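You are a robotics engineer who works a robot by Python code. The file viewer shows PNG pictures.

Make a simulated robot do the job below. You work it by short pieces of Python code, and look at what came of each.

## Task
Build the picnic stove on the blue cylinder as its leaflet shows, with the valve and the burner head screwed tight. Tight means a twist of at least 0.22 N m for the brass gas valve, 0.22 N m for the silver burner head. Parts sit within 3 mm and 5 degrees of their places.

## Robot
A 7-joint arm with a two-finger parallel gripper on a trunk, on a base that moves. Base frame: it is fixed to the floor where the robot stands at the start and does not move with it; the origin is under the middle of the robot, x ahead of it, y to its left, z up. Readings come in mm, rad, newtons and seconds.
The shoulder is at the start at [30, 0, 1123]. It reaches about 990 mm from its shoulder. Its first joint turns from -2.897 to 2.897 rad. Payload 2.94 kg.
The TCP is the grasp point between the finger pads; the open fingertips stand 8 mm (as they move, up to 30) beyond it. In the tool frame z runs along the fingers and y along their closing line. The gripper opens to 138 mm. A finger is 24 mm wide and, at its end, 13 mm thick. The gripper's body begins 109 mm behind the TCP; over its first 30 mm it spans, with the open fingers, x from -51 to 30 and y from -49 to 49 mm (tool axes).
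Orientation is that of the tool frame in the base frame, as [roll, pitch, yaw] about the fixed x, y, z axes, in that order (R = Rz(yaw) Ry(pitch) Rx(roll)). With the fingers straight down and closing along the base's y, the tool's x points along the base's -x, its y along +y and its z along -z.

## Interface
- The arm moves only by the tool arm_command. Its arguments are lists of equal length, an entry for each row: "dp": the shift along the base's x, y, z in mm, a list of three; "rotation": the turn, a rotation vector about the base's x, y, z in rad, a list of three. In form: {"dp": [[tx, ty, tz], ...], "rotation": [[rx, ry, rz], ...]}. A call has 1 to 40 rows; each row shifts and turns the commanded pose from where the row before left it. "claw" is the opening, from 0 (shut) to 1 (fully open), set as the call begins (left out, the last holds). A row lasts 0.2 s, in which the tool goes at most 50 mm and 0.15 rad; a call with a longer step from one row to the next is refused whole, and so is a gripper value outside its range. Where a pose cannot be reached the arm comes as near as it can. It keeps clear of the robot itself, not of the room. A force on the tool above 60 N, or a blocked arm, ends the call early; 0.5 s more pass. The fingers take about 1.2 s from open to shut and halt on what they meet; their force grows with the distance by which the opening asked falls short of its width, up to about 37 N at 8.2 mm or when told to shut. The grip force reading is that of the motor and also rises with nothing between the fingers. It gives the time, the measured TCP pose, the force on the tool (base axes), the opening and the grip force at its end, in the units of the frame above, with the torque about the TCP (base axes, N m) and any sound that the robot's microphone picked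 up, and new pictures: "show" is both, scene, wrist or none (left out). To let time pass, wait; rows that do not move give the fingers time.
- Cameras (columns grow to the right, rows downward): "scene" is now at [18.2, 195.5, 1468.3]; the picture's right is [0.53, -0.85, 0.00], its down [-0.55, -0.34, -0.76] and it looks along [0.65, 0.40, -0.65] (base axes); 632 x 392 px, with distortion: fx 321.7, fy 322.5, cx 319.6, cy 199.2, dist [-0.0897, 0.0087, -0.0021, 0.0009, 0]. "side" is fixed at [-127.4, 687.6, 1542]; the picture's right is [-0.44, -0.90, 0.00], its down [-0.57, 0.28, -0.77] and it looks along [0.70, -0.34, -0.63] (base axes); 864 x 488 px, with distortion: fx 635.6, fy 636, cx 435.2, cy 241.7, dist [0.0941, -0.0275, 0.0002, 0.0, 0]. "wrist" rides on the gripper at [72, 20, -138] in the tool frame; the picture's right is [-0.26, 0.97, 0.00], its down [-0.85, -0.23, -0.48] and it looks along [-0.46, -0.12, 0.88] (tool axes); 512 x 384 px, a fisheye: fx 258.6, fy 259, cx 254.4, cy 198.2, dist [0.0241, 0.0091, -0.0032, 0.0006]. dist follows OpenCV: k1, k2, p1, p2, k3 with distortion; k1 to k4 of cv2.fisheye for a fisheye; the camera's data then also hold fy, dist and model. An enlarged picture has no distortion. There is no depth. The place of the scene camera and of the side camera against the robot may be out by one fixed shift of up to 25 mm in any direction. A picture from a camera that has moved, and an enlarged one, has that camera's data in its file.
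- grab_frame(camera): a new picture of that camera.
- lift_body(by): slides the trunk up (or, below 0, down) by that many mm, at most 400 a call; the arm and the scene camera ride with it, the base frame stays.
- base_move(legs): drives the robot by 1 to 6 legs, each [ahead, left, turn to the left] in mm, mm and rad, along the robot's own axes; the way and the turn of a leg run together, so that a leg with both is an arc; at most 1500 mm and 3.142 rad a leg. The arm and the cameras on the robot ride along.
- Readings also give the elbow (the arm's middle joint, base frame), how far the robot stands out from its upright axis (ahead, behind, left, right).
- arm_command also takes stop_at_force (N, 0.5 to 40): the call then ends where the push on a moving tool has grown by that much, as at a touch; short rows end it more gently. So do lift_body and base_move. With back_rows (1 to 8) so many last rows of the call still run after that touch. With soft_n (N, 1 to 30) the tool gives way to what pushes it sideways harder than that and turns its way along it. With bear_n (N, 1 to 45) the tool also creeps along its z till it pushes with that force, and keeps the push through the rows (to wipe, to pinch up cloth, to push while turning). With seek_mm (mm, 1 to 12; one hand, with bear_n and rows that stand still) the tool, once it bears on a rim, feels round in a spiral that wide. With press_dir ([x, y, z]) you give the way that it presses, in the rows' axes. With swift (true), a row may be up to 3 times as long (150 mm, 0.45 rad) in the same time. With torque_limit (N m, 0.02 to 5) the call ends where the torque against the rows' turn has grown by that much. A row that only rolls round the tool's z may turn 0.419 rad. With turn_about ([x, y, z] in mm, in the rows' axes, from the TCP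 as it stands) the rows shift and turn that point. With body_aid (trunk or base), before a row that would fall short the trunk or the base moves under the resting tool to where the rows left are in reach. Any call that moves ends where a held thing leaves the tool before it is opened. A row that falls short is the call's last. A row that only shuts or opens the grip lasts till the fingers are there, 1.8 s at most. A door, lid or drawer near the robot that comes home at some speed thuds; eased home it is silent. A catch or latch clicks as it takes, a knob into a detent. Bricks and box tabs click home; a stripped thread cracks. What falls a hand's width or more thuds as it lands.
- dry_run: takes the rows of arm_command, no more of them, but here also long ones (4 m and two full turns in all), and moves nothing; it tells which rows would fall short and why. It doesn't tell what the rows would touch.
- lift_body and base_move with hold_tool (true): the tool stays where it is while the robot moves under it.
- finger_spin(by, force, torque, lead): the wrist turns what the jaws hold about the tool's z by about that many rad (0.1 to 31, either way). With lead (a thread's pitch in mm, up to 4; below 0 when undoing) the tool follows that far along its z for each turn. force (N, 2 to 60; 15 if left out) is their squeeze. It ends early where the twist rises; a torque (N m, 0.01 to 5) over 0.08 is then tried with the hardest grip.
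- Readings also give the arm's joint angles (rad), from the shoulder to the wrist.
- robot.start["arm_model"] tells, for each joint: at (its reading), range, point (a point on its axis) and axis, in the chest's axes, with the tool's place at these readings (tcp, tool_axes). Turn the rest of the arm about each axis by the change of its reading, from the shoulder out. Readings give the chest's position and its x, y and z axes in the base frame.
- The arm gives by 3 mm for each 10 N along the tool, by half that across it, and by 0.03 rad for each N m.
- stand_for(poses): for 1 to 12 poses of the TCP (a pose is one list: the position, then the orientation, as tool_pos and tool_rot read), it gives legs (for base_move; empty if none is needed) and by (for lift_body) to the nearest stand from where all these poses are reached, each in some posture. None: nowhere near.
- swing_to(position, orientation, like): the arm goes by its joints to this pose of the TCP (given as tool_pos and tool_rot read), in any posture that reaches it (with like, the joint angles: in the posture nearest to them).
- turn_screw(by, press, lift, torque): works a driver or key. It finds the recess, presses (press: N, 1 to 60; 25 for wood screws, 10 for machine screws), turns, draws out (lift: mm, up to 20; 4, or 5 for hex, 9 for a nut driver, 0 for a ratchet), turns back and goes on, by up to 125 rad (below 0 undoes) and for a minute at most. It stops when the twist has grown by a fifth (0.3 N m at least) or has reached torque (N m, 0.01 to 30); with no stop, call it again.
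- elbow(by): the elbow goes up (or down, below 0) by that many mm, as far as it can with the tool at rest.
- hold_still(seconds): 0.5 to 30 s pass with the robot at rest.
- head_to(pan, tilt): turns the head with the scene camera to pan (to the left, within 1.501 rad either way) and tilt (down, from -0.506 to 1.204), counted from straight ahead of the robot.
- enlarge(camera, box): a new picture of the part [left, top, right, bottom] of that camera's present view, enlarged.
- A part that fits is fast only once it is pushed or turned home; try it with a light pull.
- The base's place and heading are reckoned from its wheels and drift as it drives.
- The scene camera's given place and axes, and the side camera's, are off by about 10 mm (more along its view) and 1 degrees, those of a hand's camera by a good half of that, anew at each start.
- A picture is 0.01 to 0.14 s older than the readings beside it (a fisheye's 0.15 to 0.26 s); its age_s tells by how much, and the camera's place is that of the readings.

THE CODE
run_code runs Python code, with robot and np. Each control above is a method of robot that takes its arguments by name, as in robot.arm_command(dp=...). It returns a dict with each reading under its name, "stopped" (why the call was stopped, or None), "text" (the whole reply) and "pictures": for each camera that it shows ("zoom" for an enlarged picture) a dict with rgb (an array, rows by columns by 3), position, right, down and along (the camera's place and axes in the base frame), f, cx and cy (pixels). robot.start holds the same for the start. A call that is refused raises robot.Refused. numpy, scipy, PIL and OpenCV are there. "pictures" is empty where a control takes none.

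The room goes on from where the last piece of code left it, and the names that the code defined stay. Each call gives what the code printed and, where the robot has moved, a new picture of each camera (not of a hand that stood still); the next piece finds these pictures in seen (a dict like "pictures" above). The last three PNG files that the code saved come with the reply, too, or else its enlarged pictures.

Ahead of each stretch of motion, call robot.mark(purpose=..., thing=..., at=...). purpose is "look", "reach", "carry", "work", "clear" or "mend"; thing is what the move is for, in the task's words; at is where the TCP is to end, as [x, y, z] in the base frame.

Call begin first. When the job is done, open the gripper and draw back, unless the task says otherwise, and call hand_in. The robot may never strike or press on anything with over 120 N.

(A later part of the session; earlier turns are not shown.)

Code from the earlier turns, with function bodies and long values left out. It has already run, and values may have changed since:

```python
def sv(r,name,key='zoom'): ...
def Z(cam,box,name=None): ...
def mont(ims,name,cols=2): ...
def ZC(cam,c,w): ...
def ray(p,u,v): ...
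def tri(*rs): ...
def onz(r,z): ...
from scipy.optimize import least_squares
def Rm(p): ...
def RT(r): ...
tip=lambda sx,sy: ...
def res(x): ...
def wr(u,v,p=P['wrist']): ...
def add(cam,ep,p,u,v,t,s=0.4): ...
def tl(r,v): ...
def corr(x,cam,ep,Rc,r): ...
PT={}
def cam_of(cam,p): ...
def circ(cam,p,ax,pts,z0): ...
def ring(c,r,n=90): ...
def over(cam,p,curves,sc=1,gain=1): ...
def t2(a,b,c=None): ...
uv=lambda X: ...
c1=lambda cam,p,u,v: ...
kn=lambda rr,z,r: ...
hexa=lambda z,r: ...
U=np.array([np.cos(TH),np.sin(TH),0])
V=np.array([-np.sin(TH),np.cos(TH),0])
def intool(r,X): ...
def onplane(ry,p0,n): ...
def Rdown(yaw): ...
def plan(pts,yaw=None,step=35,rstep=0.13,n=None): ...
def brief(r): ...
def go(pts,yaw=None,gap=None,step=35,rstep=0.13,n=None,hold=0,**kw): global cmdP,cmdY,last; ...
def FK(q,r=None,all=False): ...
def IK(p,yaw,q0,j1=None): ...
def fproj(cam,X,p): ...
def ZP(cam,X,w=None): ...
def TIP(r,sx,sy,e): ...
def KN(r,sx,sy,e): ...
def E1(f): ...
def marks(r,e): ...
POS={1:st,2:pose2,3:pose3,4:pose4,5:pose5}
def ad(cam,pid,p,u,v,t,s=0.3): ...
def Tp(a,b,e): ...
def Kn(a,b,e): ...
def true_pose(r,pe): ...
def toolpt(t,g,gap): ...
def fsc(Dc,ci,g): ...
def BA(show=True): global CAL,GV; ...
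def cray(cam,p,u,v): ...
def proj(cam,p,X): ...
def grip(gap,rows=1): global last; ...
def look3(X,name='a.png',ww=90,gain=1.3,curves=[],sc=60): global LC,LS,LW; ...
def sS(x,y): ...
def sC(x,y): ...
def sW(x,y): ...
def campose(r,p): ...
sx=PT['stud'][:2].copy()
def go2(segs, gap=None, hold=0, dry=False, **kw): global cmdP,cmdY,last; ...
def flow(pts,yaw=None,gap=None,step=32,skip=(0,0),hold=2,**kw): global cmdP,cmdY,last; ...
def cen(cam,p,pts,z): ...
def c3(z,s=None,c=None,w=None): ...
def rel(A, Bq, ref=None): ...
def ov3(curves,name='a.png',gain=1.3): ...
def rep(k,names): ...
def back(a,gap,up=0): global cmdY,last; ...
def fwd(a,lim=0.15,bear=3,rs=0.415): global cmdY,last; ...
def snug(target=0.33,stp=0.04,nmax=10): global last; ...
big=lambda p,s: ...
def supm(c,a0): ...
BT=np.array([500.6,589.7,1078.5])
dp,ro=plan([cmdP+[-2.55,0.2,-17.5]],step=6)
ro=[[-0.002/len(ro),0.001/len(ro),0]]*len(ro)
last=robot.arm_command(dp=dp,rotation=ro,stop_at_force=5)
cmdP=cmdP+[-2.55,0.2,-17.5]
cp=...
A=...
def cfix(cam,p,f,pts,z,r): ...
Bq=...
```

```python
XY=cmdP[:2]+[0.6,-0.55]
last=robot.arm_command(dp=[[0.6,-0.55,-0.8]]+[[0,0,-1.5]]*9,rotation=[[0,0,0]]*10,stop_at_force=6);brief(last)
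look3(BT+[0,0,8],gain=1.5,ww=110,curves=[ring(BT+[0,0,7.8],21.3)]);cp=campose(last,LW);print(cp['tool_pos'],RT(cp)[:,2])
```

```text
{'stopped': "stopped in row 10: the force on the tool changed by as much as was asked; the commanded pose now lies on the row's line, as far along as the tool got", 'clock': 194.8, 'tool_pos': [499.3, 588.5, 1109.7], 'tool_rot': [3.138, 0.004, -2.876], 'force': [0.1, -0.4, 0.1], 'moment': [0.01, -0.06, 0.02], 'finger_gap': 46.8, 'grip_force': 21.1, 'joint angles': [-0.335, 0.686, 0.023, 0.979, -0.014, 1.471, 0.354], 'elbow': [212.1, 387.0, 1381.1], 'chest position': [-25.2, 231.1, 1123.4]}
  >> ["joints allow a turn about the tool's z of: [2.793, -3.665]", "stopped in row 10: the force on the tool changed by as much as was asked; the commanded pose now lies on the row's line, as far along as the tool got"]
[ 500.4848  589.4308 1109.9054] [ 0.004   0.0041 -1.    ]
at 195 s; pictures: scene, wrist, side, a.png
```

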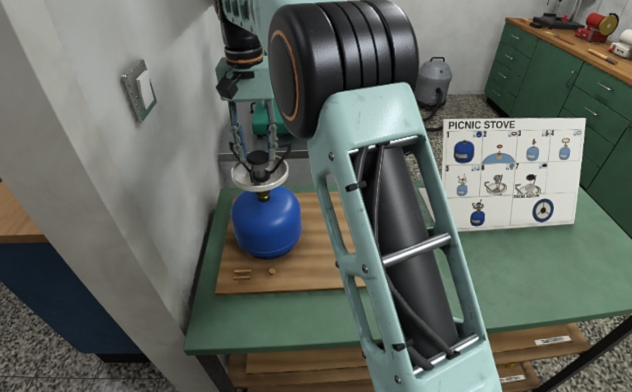

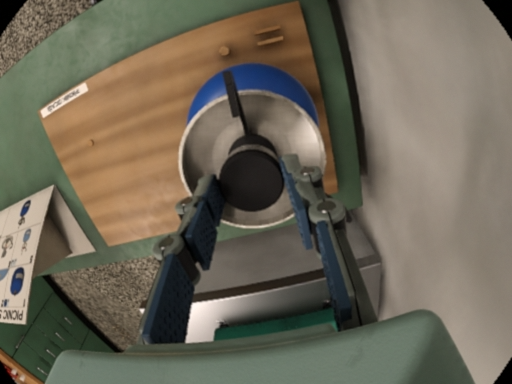

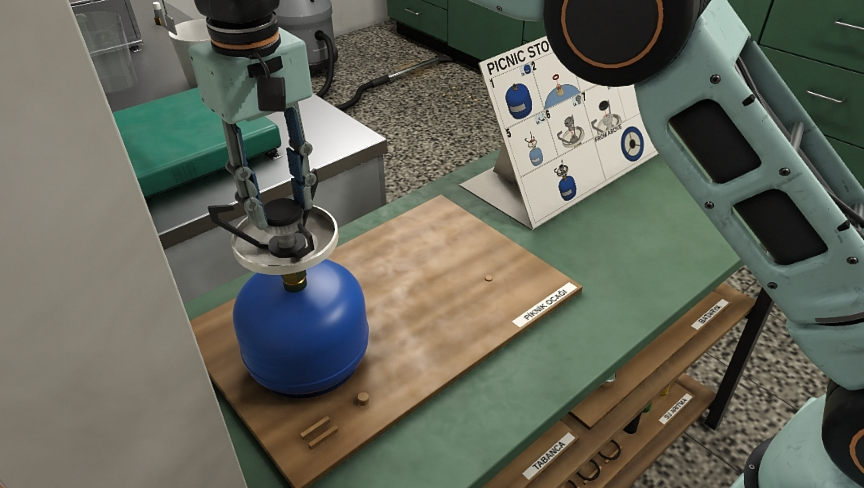

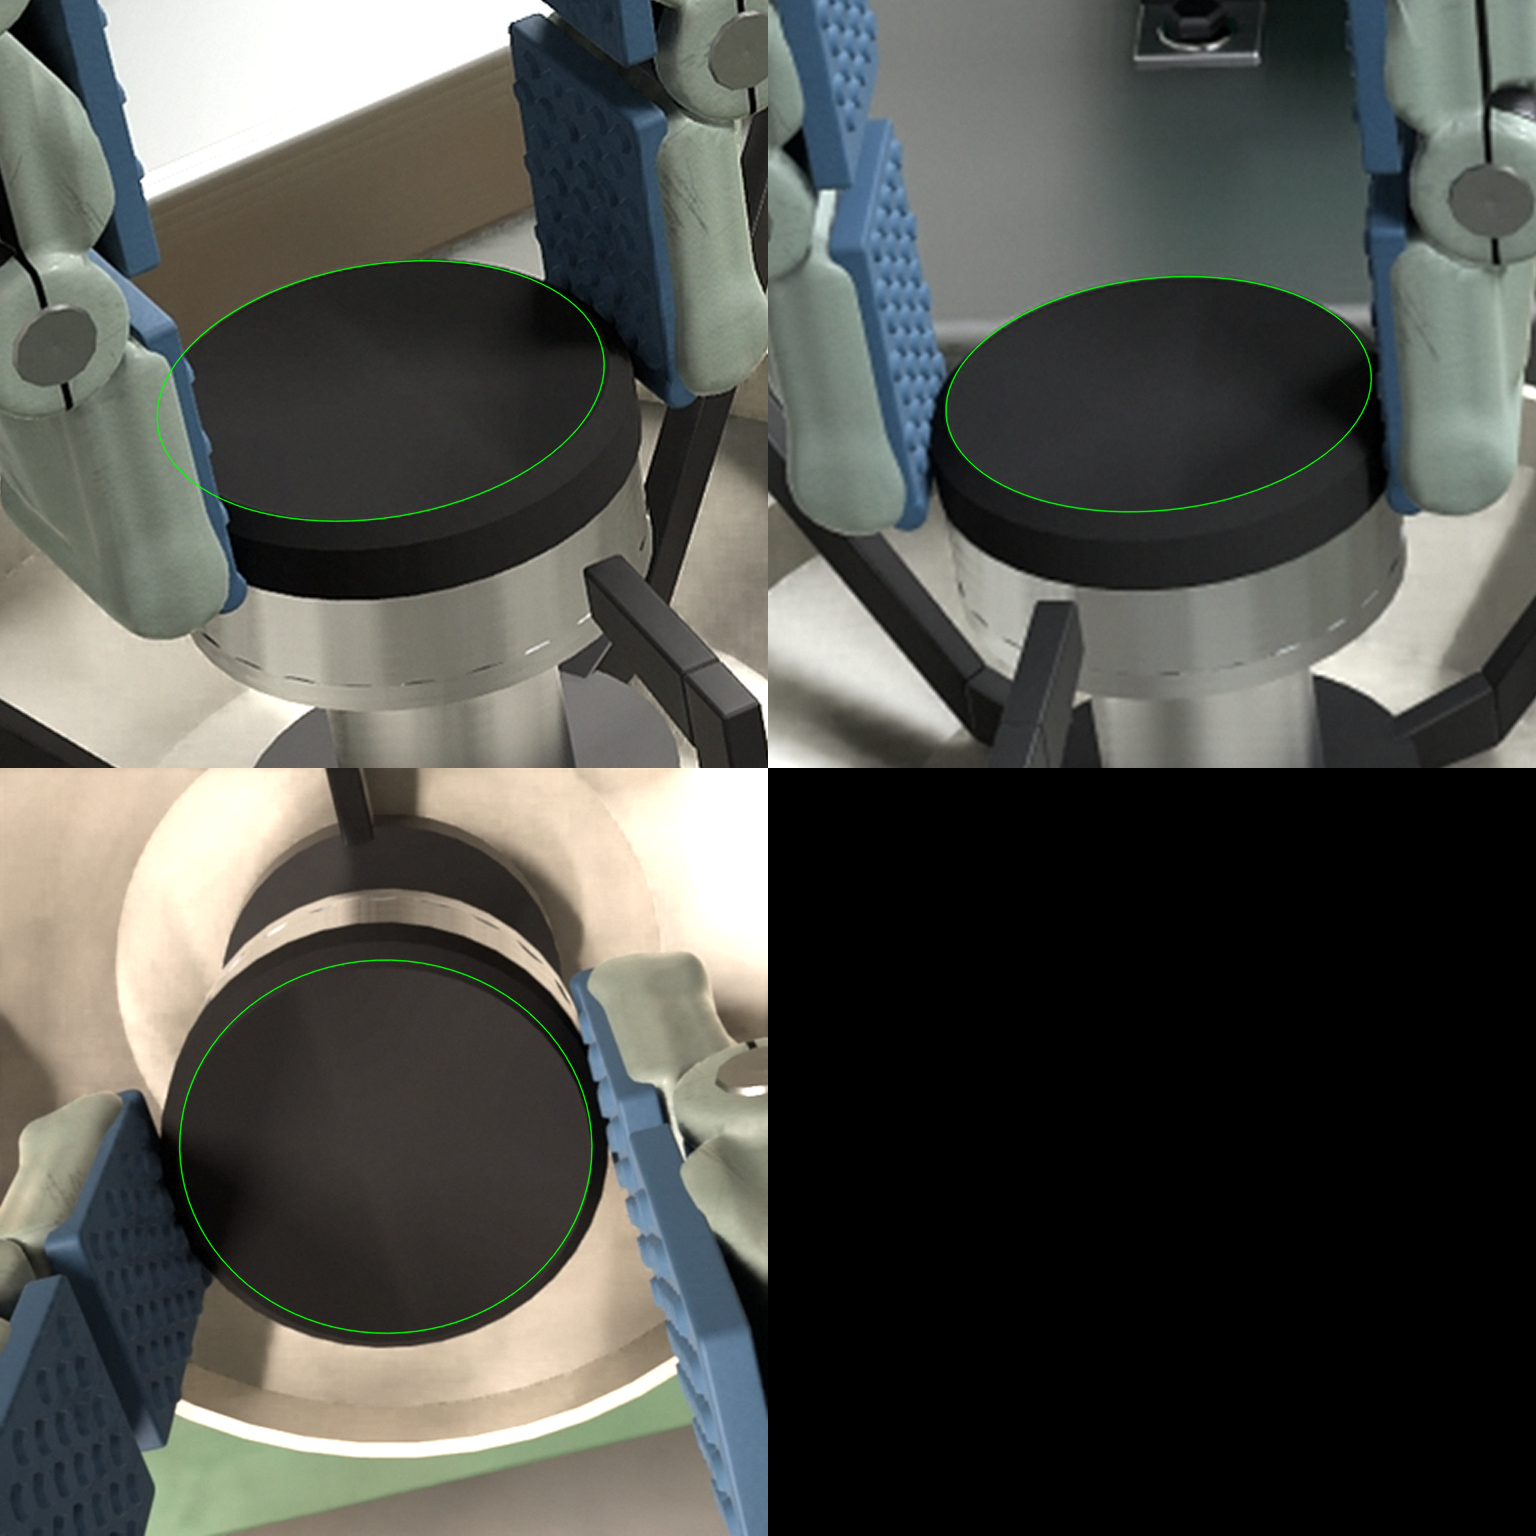

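```python
end=np.r_[XY-150*U[:2]-130*V[:2],1175]
robot.mark(purpose='clear',thing='finished picnic stove',at=end.tolist())
grip(56);cmdP=np.r_[XY,1109.5]
go([np.r_[XY,1155]],step=24)
flow([end],gap=138.2,hold=2,step=32)
F1=Z('side',[170,150,420,300]);F2=ZP('scene',BT+[0,0,-30],100);F3=ZP('wrist',BT+[0,0,-40],130);F4=ZP('side',BT)
mont([F1['rgb'],F2['rgb'],F3['rgb'],over('side',F4,[ring(BT+[0,0,7.8],21.3),ring([500.7,589.7,1050.7],61.7)])],'a.png')
```

```text
{'stopped': None, 'clock': 195.3, 'tool_pos': [499.3, 588.5, 1109.7], 'tool_rot': [3.138, 0.006, -2.876], 'force': [-1.2, -0.1, -0.5], 'moment': [0.0, 0.0, -0.01], 'finger_gap': 55.6, 'grip_force': 0.0, 'joint angles': [-0.335, 0.686, 0.023, 0.979, -0.014, 1.471, 0.354], 'elbow': [212.1, 387.0, 1381.1], 'chest position': [-25.2, 231.1, 1123.4]}
  >> ['mean force: [-0.06, 0.16, -0.07]', "joints allow a turn about the tool's z of: [2.793, -3.665]"]
{'stopped': None, 'clock': 196.4, 'tool_pos': [498.0, 589.0, 1154.2], 'tool_rot': [3.138, 0.004, -2.876], 'force': [1.3, 0.0, 1.1], 'moment': [-0.01, 0.03, 0.02], 'finger_gap': 55.6, 'grip_force': 0.1, 'joint angles': [-0.337, 0.696, 0.023, 0.833, -0.014, 1.609, 0.354], 'elbow': [215.7, 387.1, 1377.9], 'chest position': [-25.2, 231.2, 1123.4]}
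  >> ["joints allow a turn about the tool's z of: [2.793, -3.491]"]
{'stopped': None, 'clock': 198.6, 'tool_pos': [388.6, 424.2, 1174.2], 'tool_rot': [3.141, 0.005, -2.875], 'force': [0.8, 0.4, -0.4], 'moment': [-0.04, 0.0, -0.02], 'finger_gap': 137.5, 'grip_force': 0.1, 'joint angles': [-0.197, 0.117, -0.017, 1.639, 0.003, 1.382, 0.178], 'elbow': [72.7, 273.2, 1477.1], 'chest position': [-25.2, 231.1, 1123.4]}
  >> ['mean force: [-0.08, -0.11, 0.01]', "joints allow a turn about the tool's z of: [2.793, -3.142]"]
at 199 s; pictures: scene, wrist, side, a.png
```

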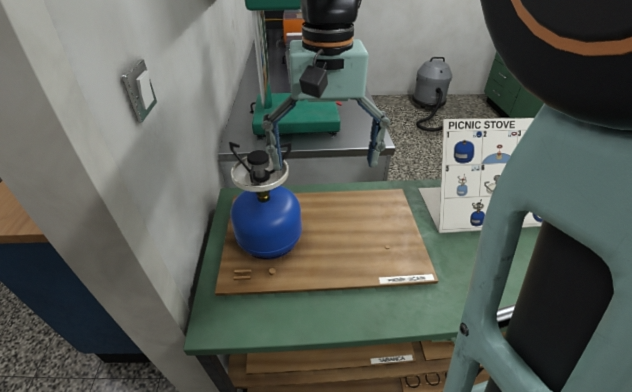

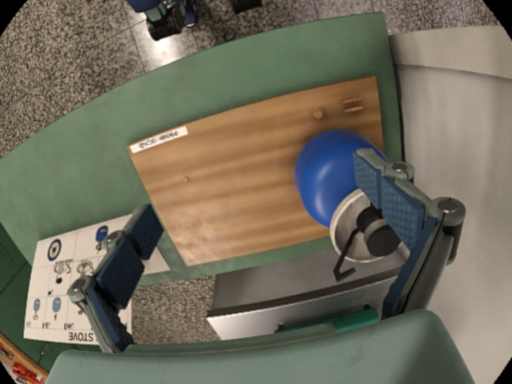

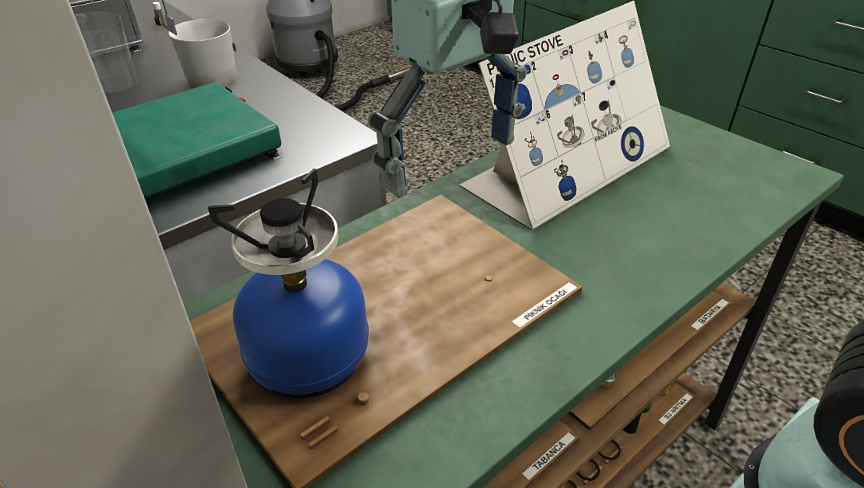

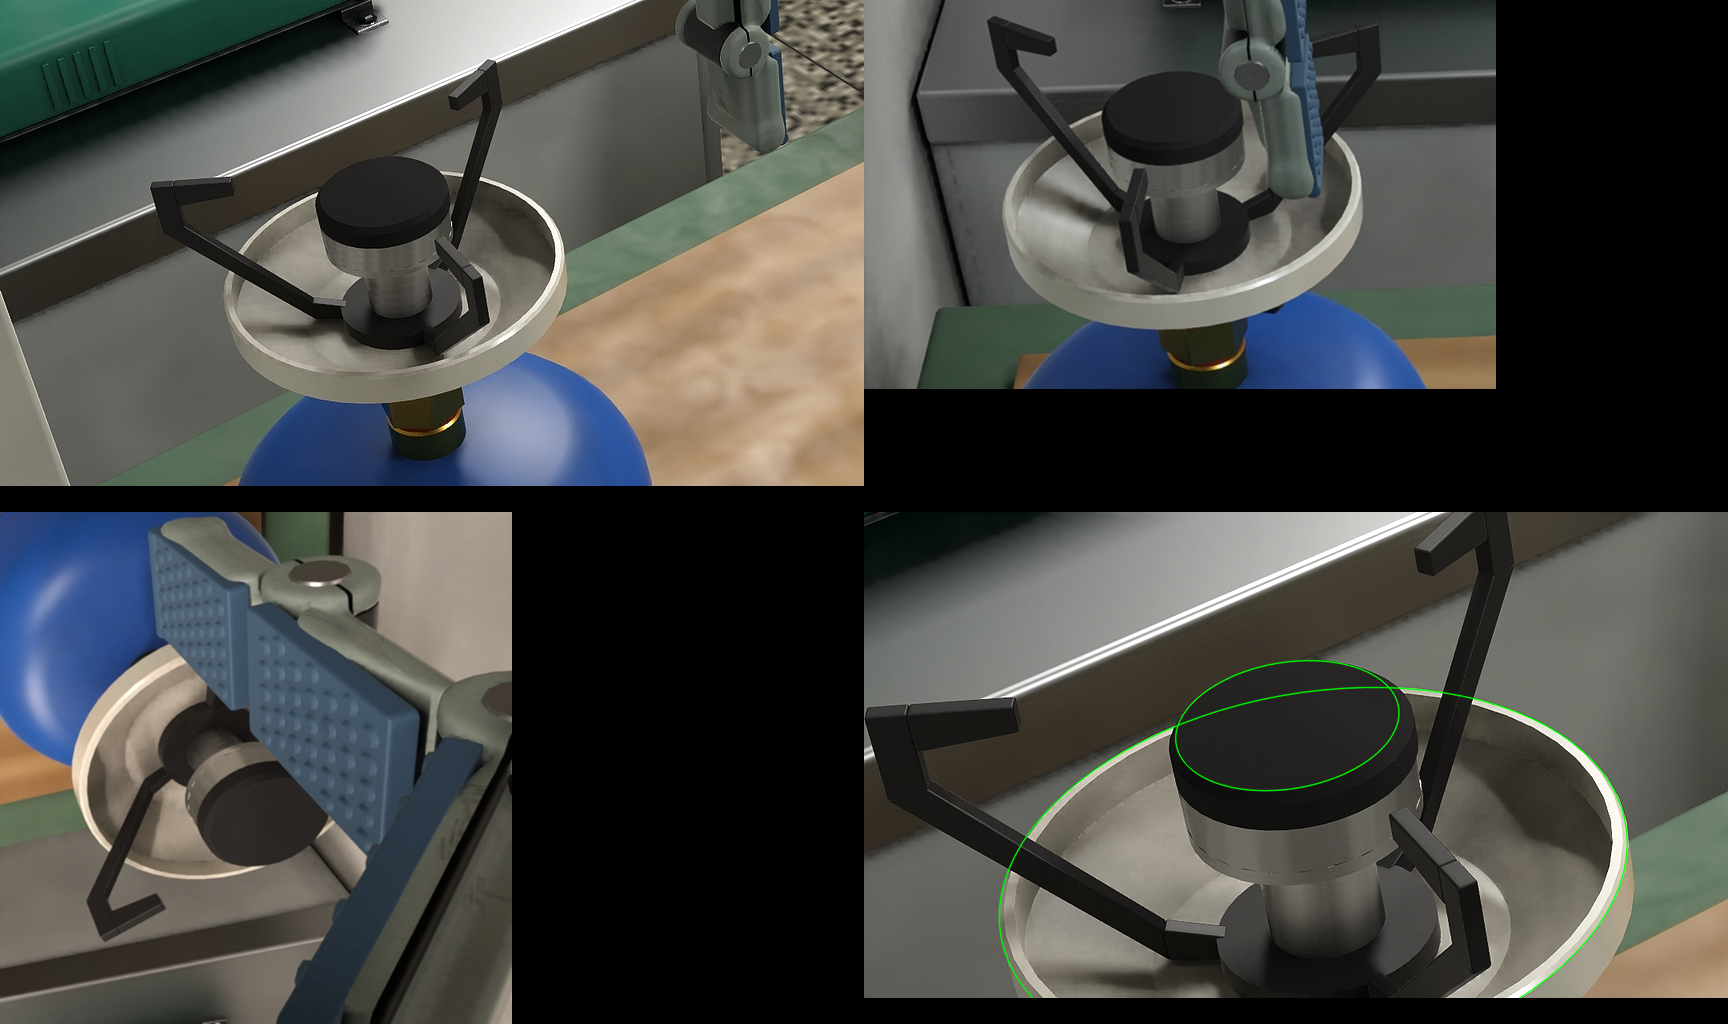

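Request:
hand_in()

```text
Handed in.
```

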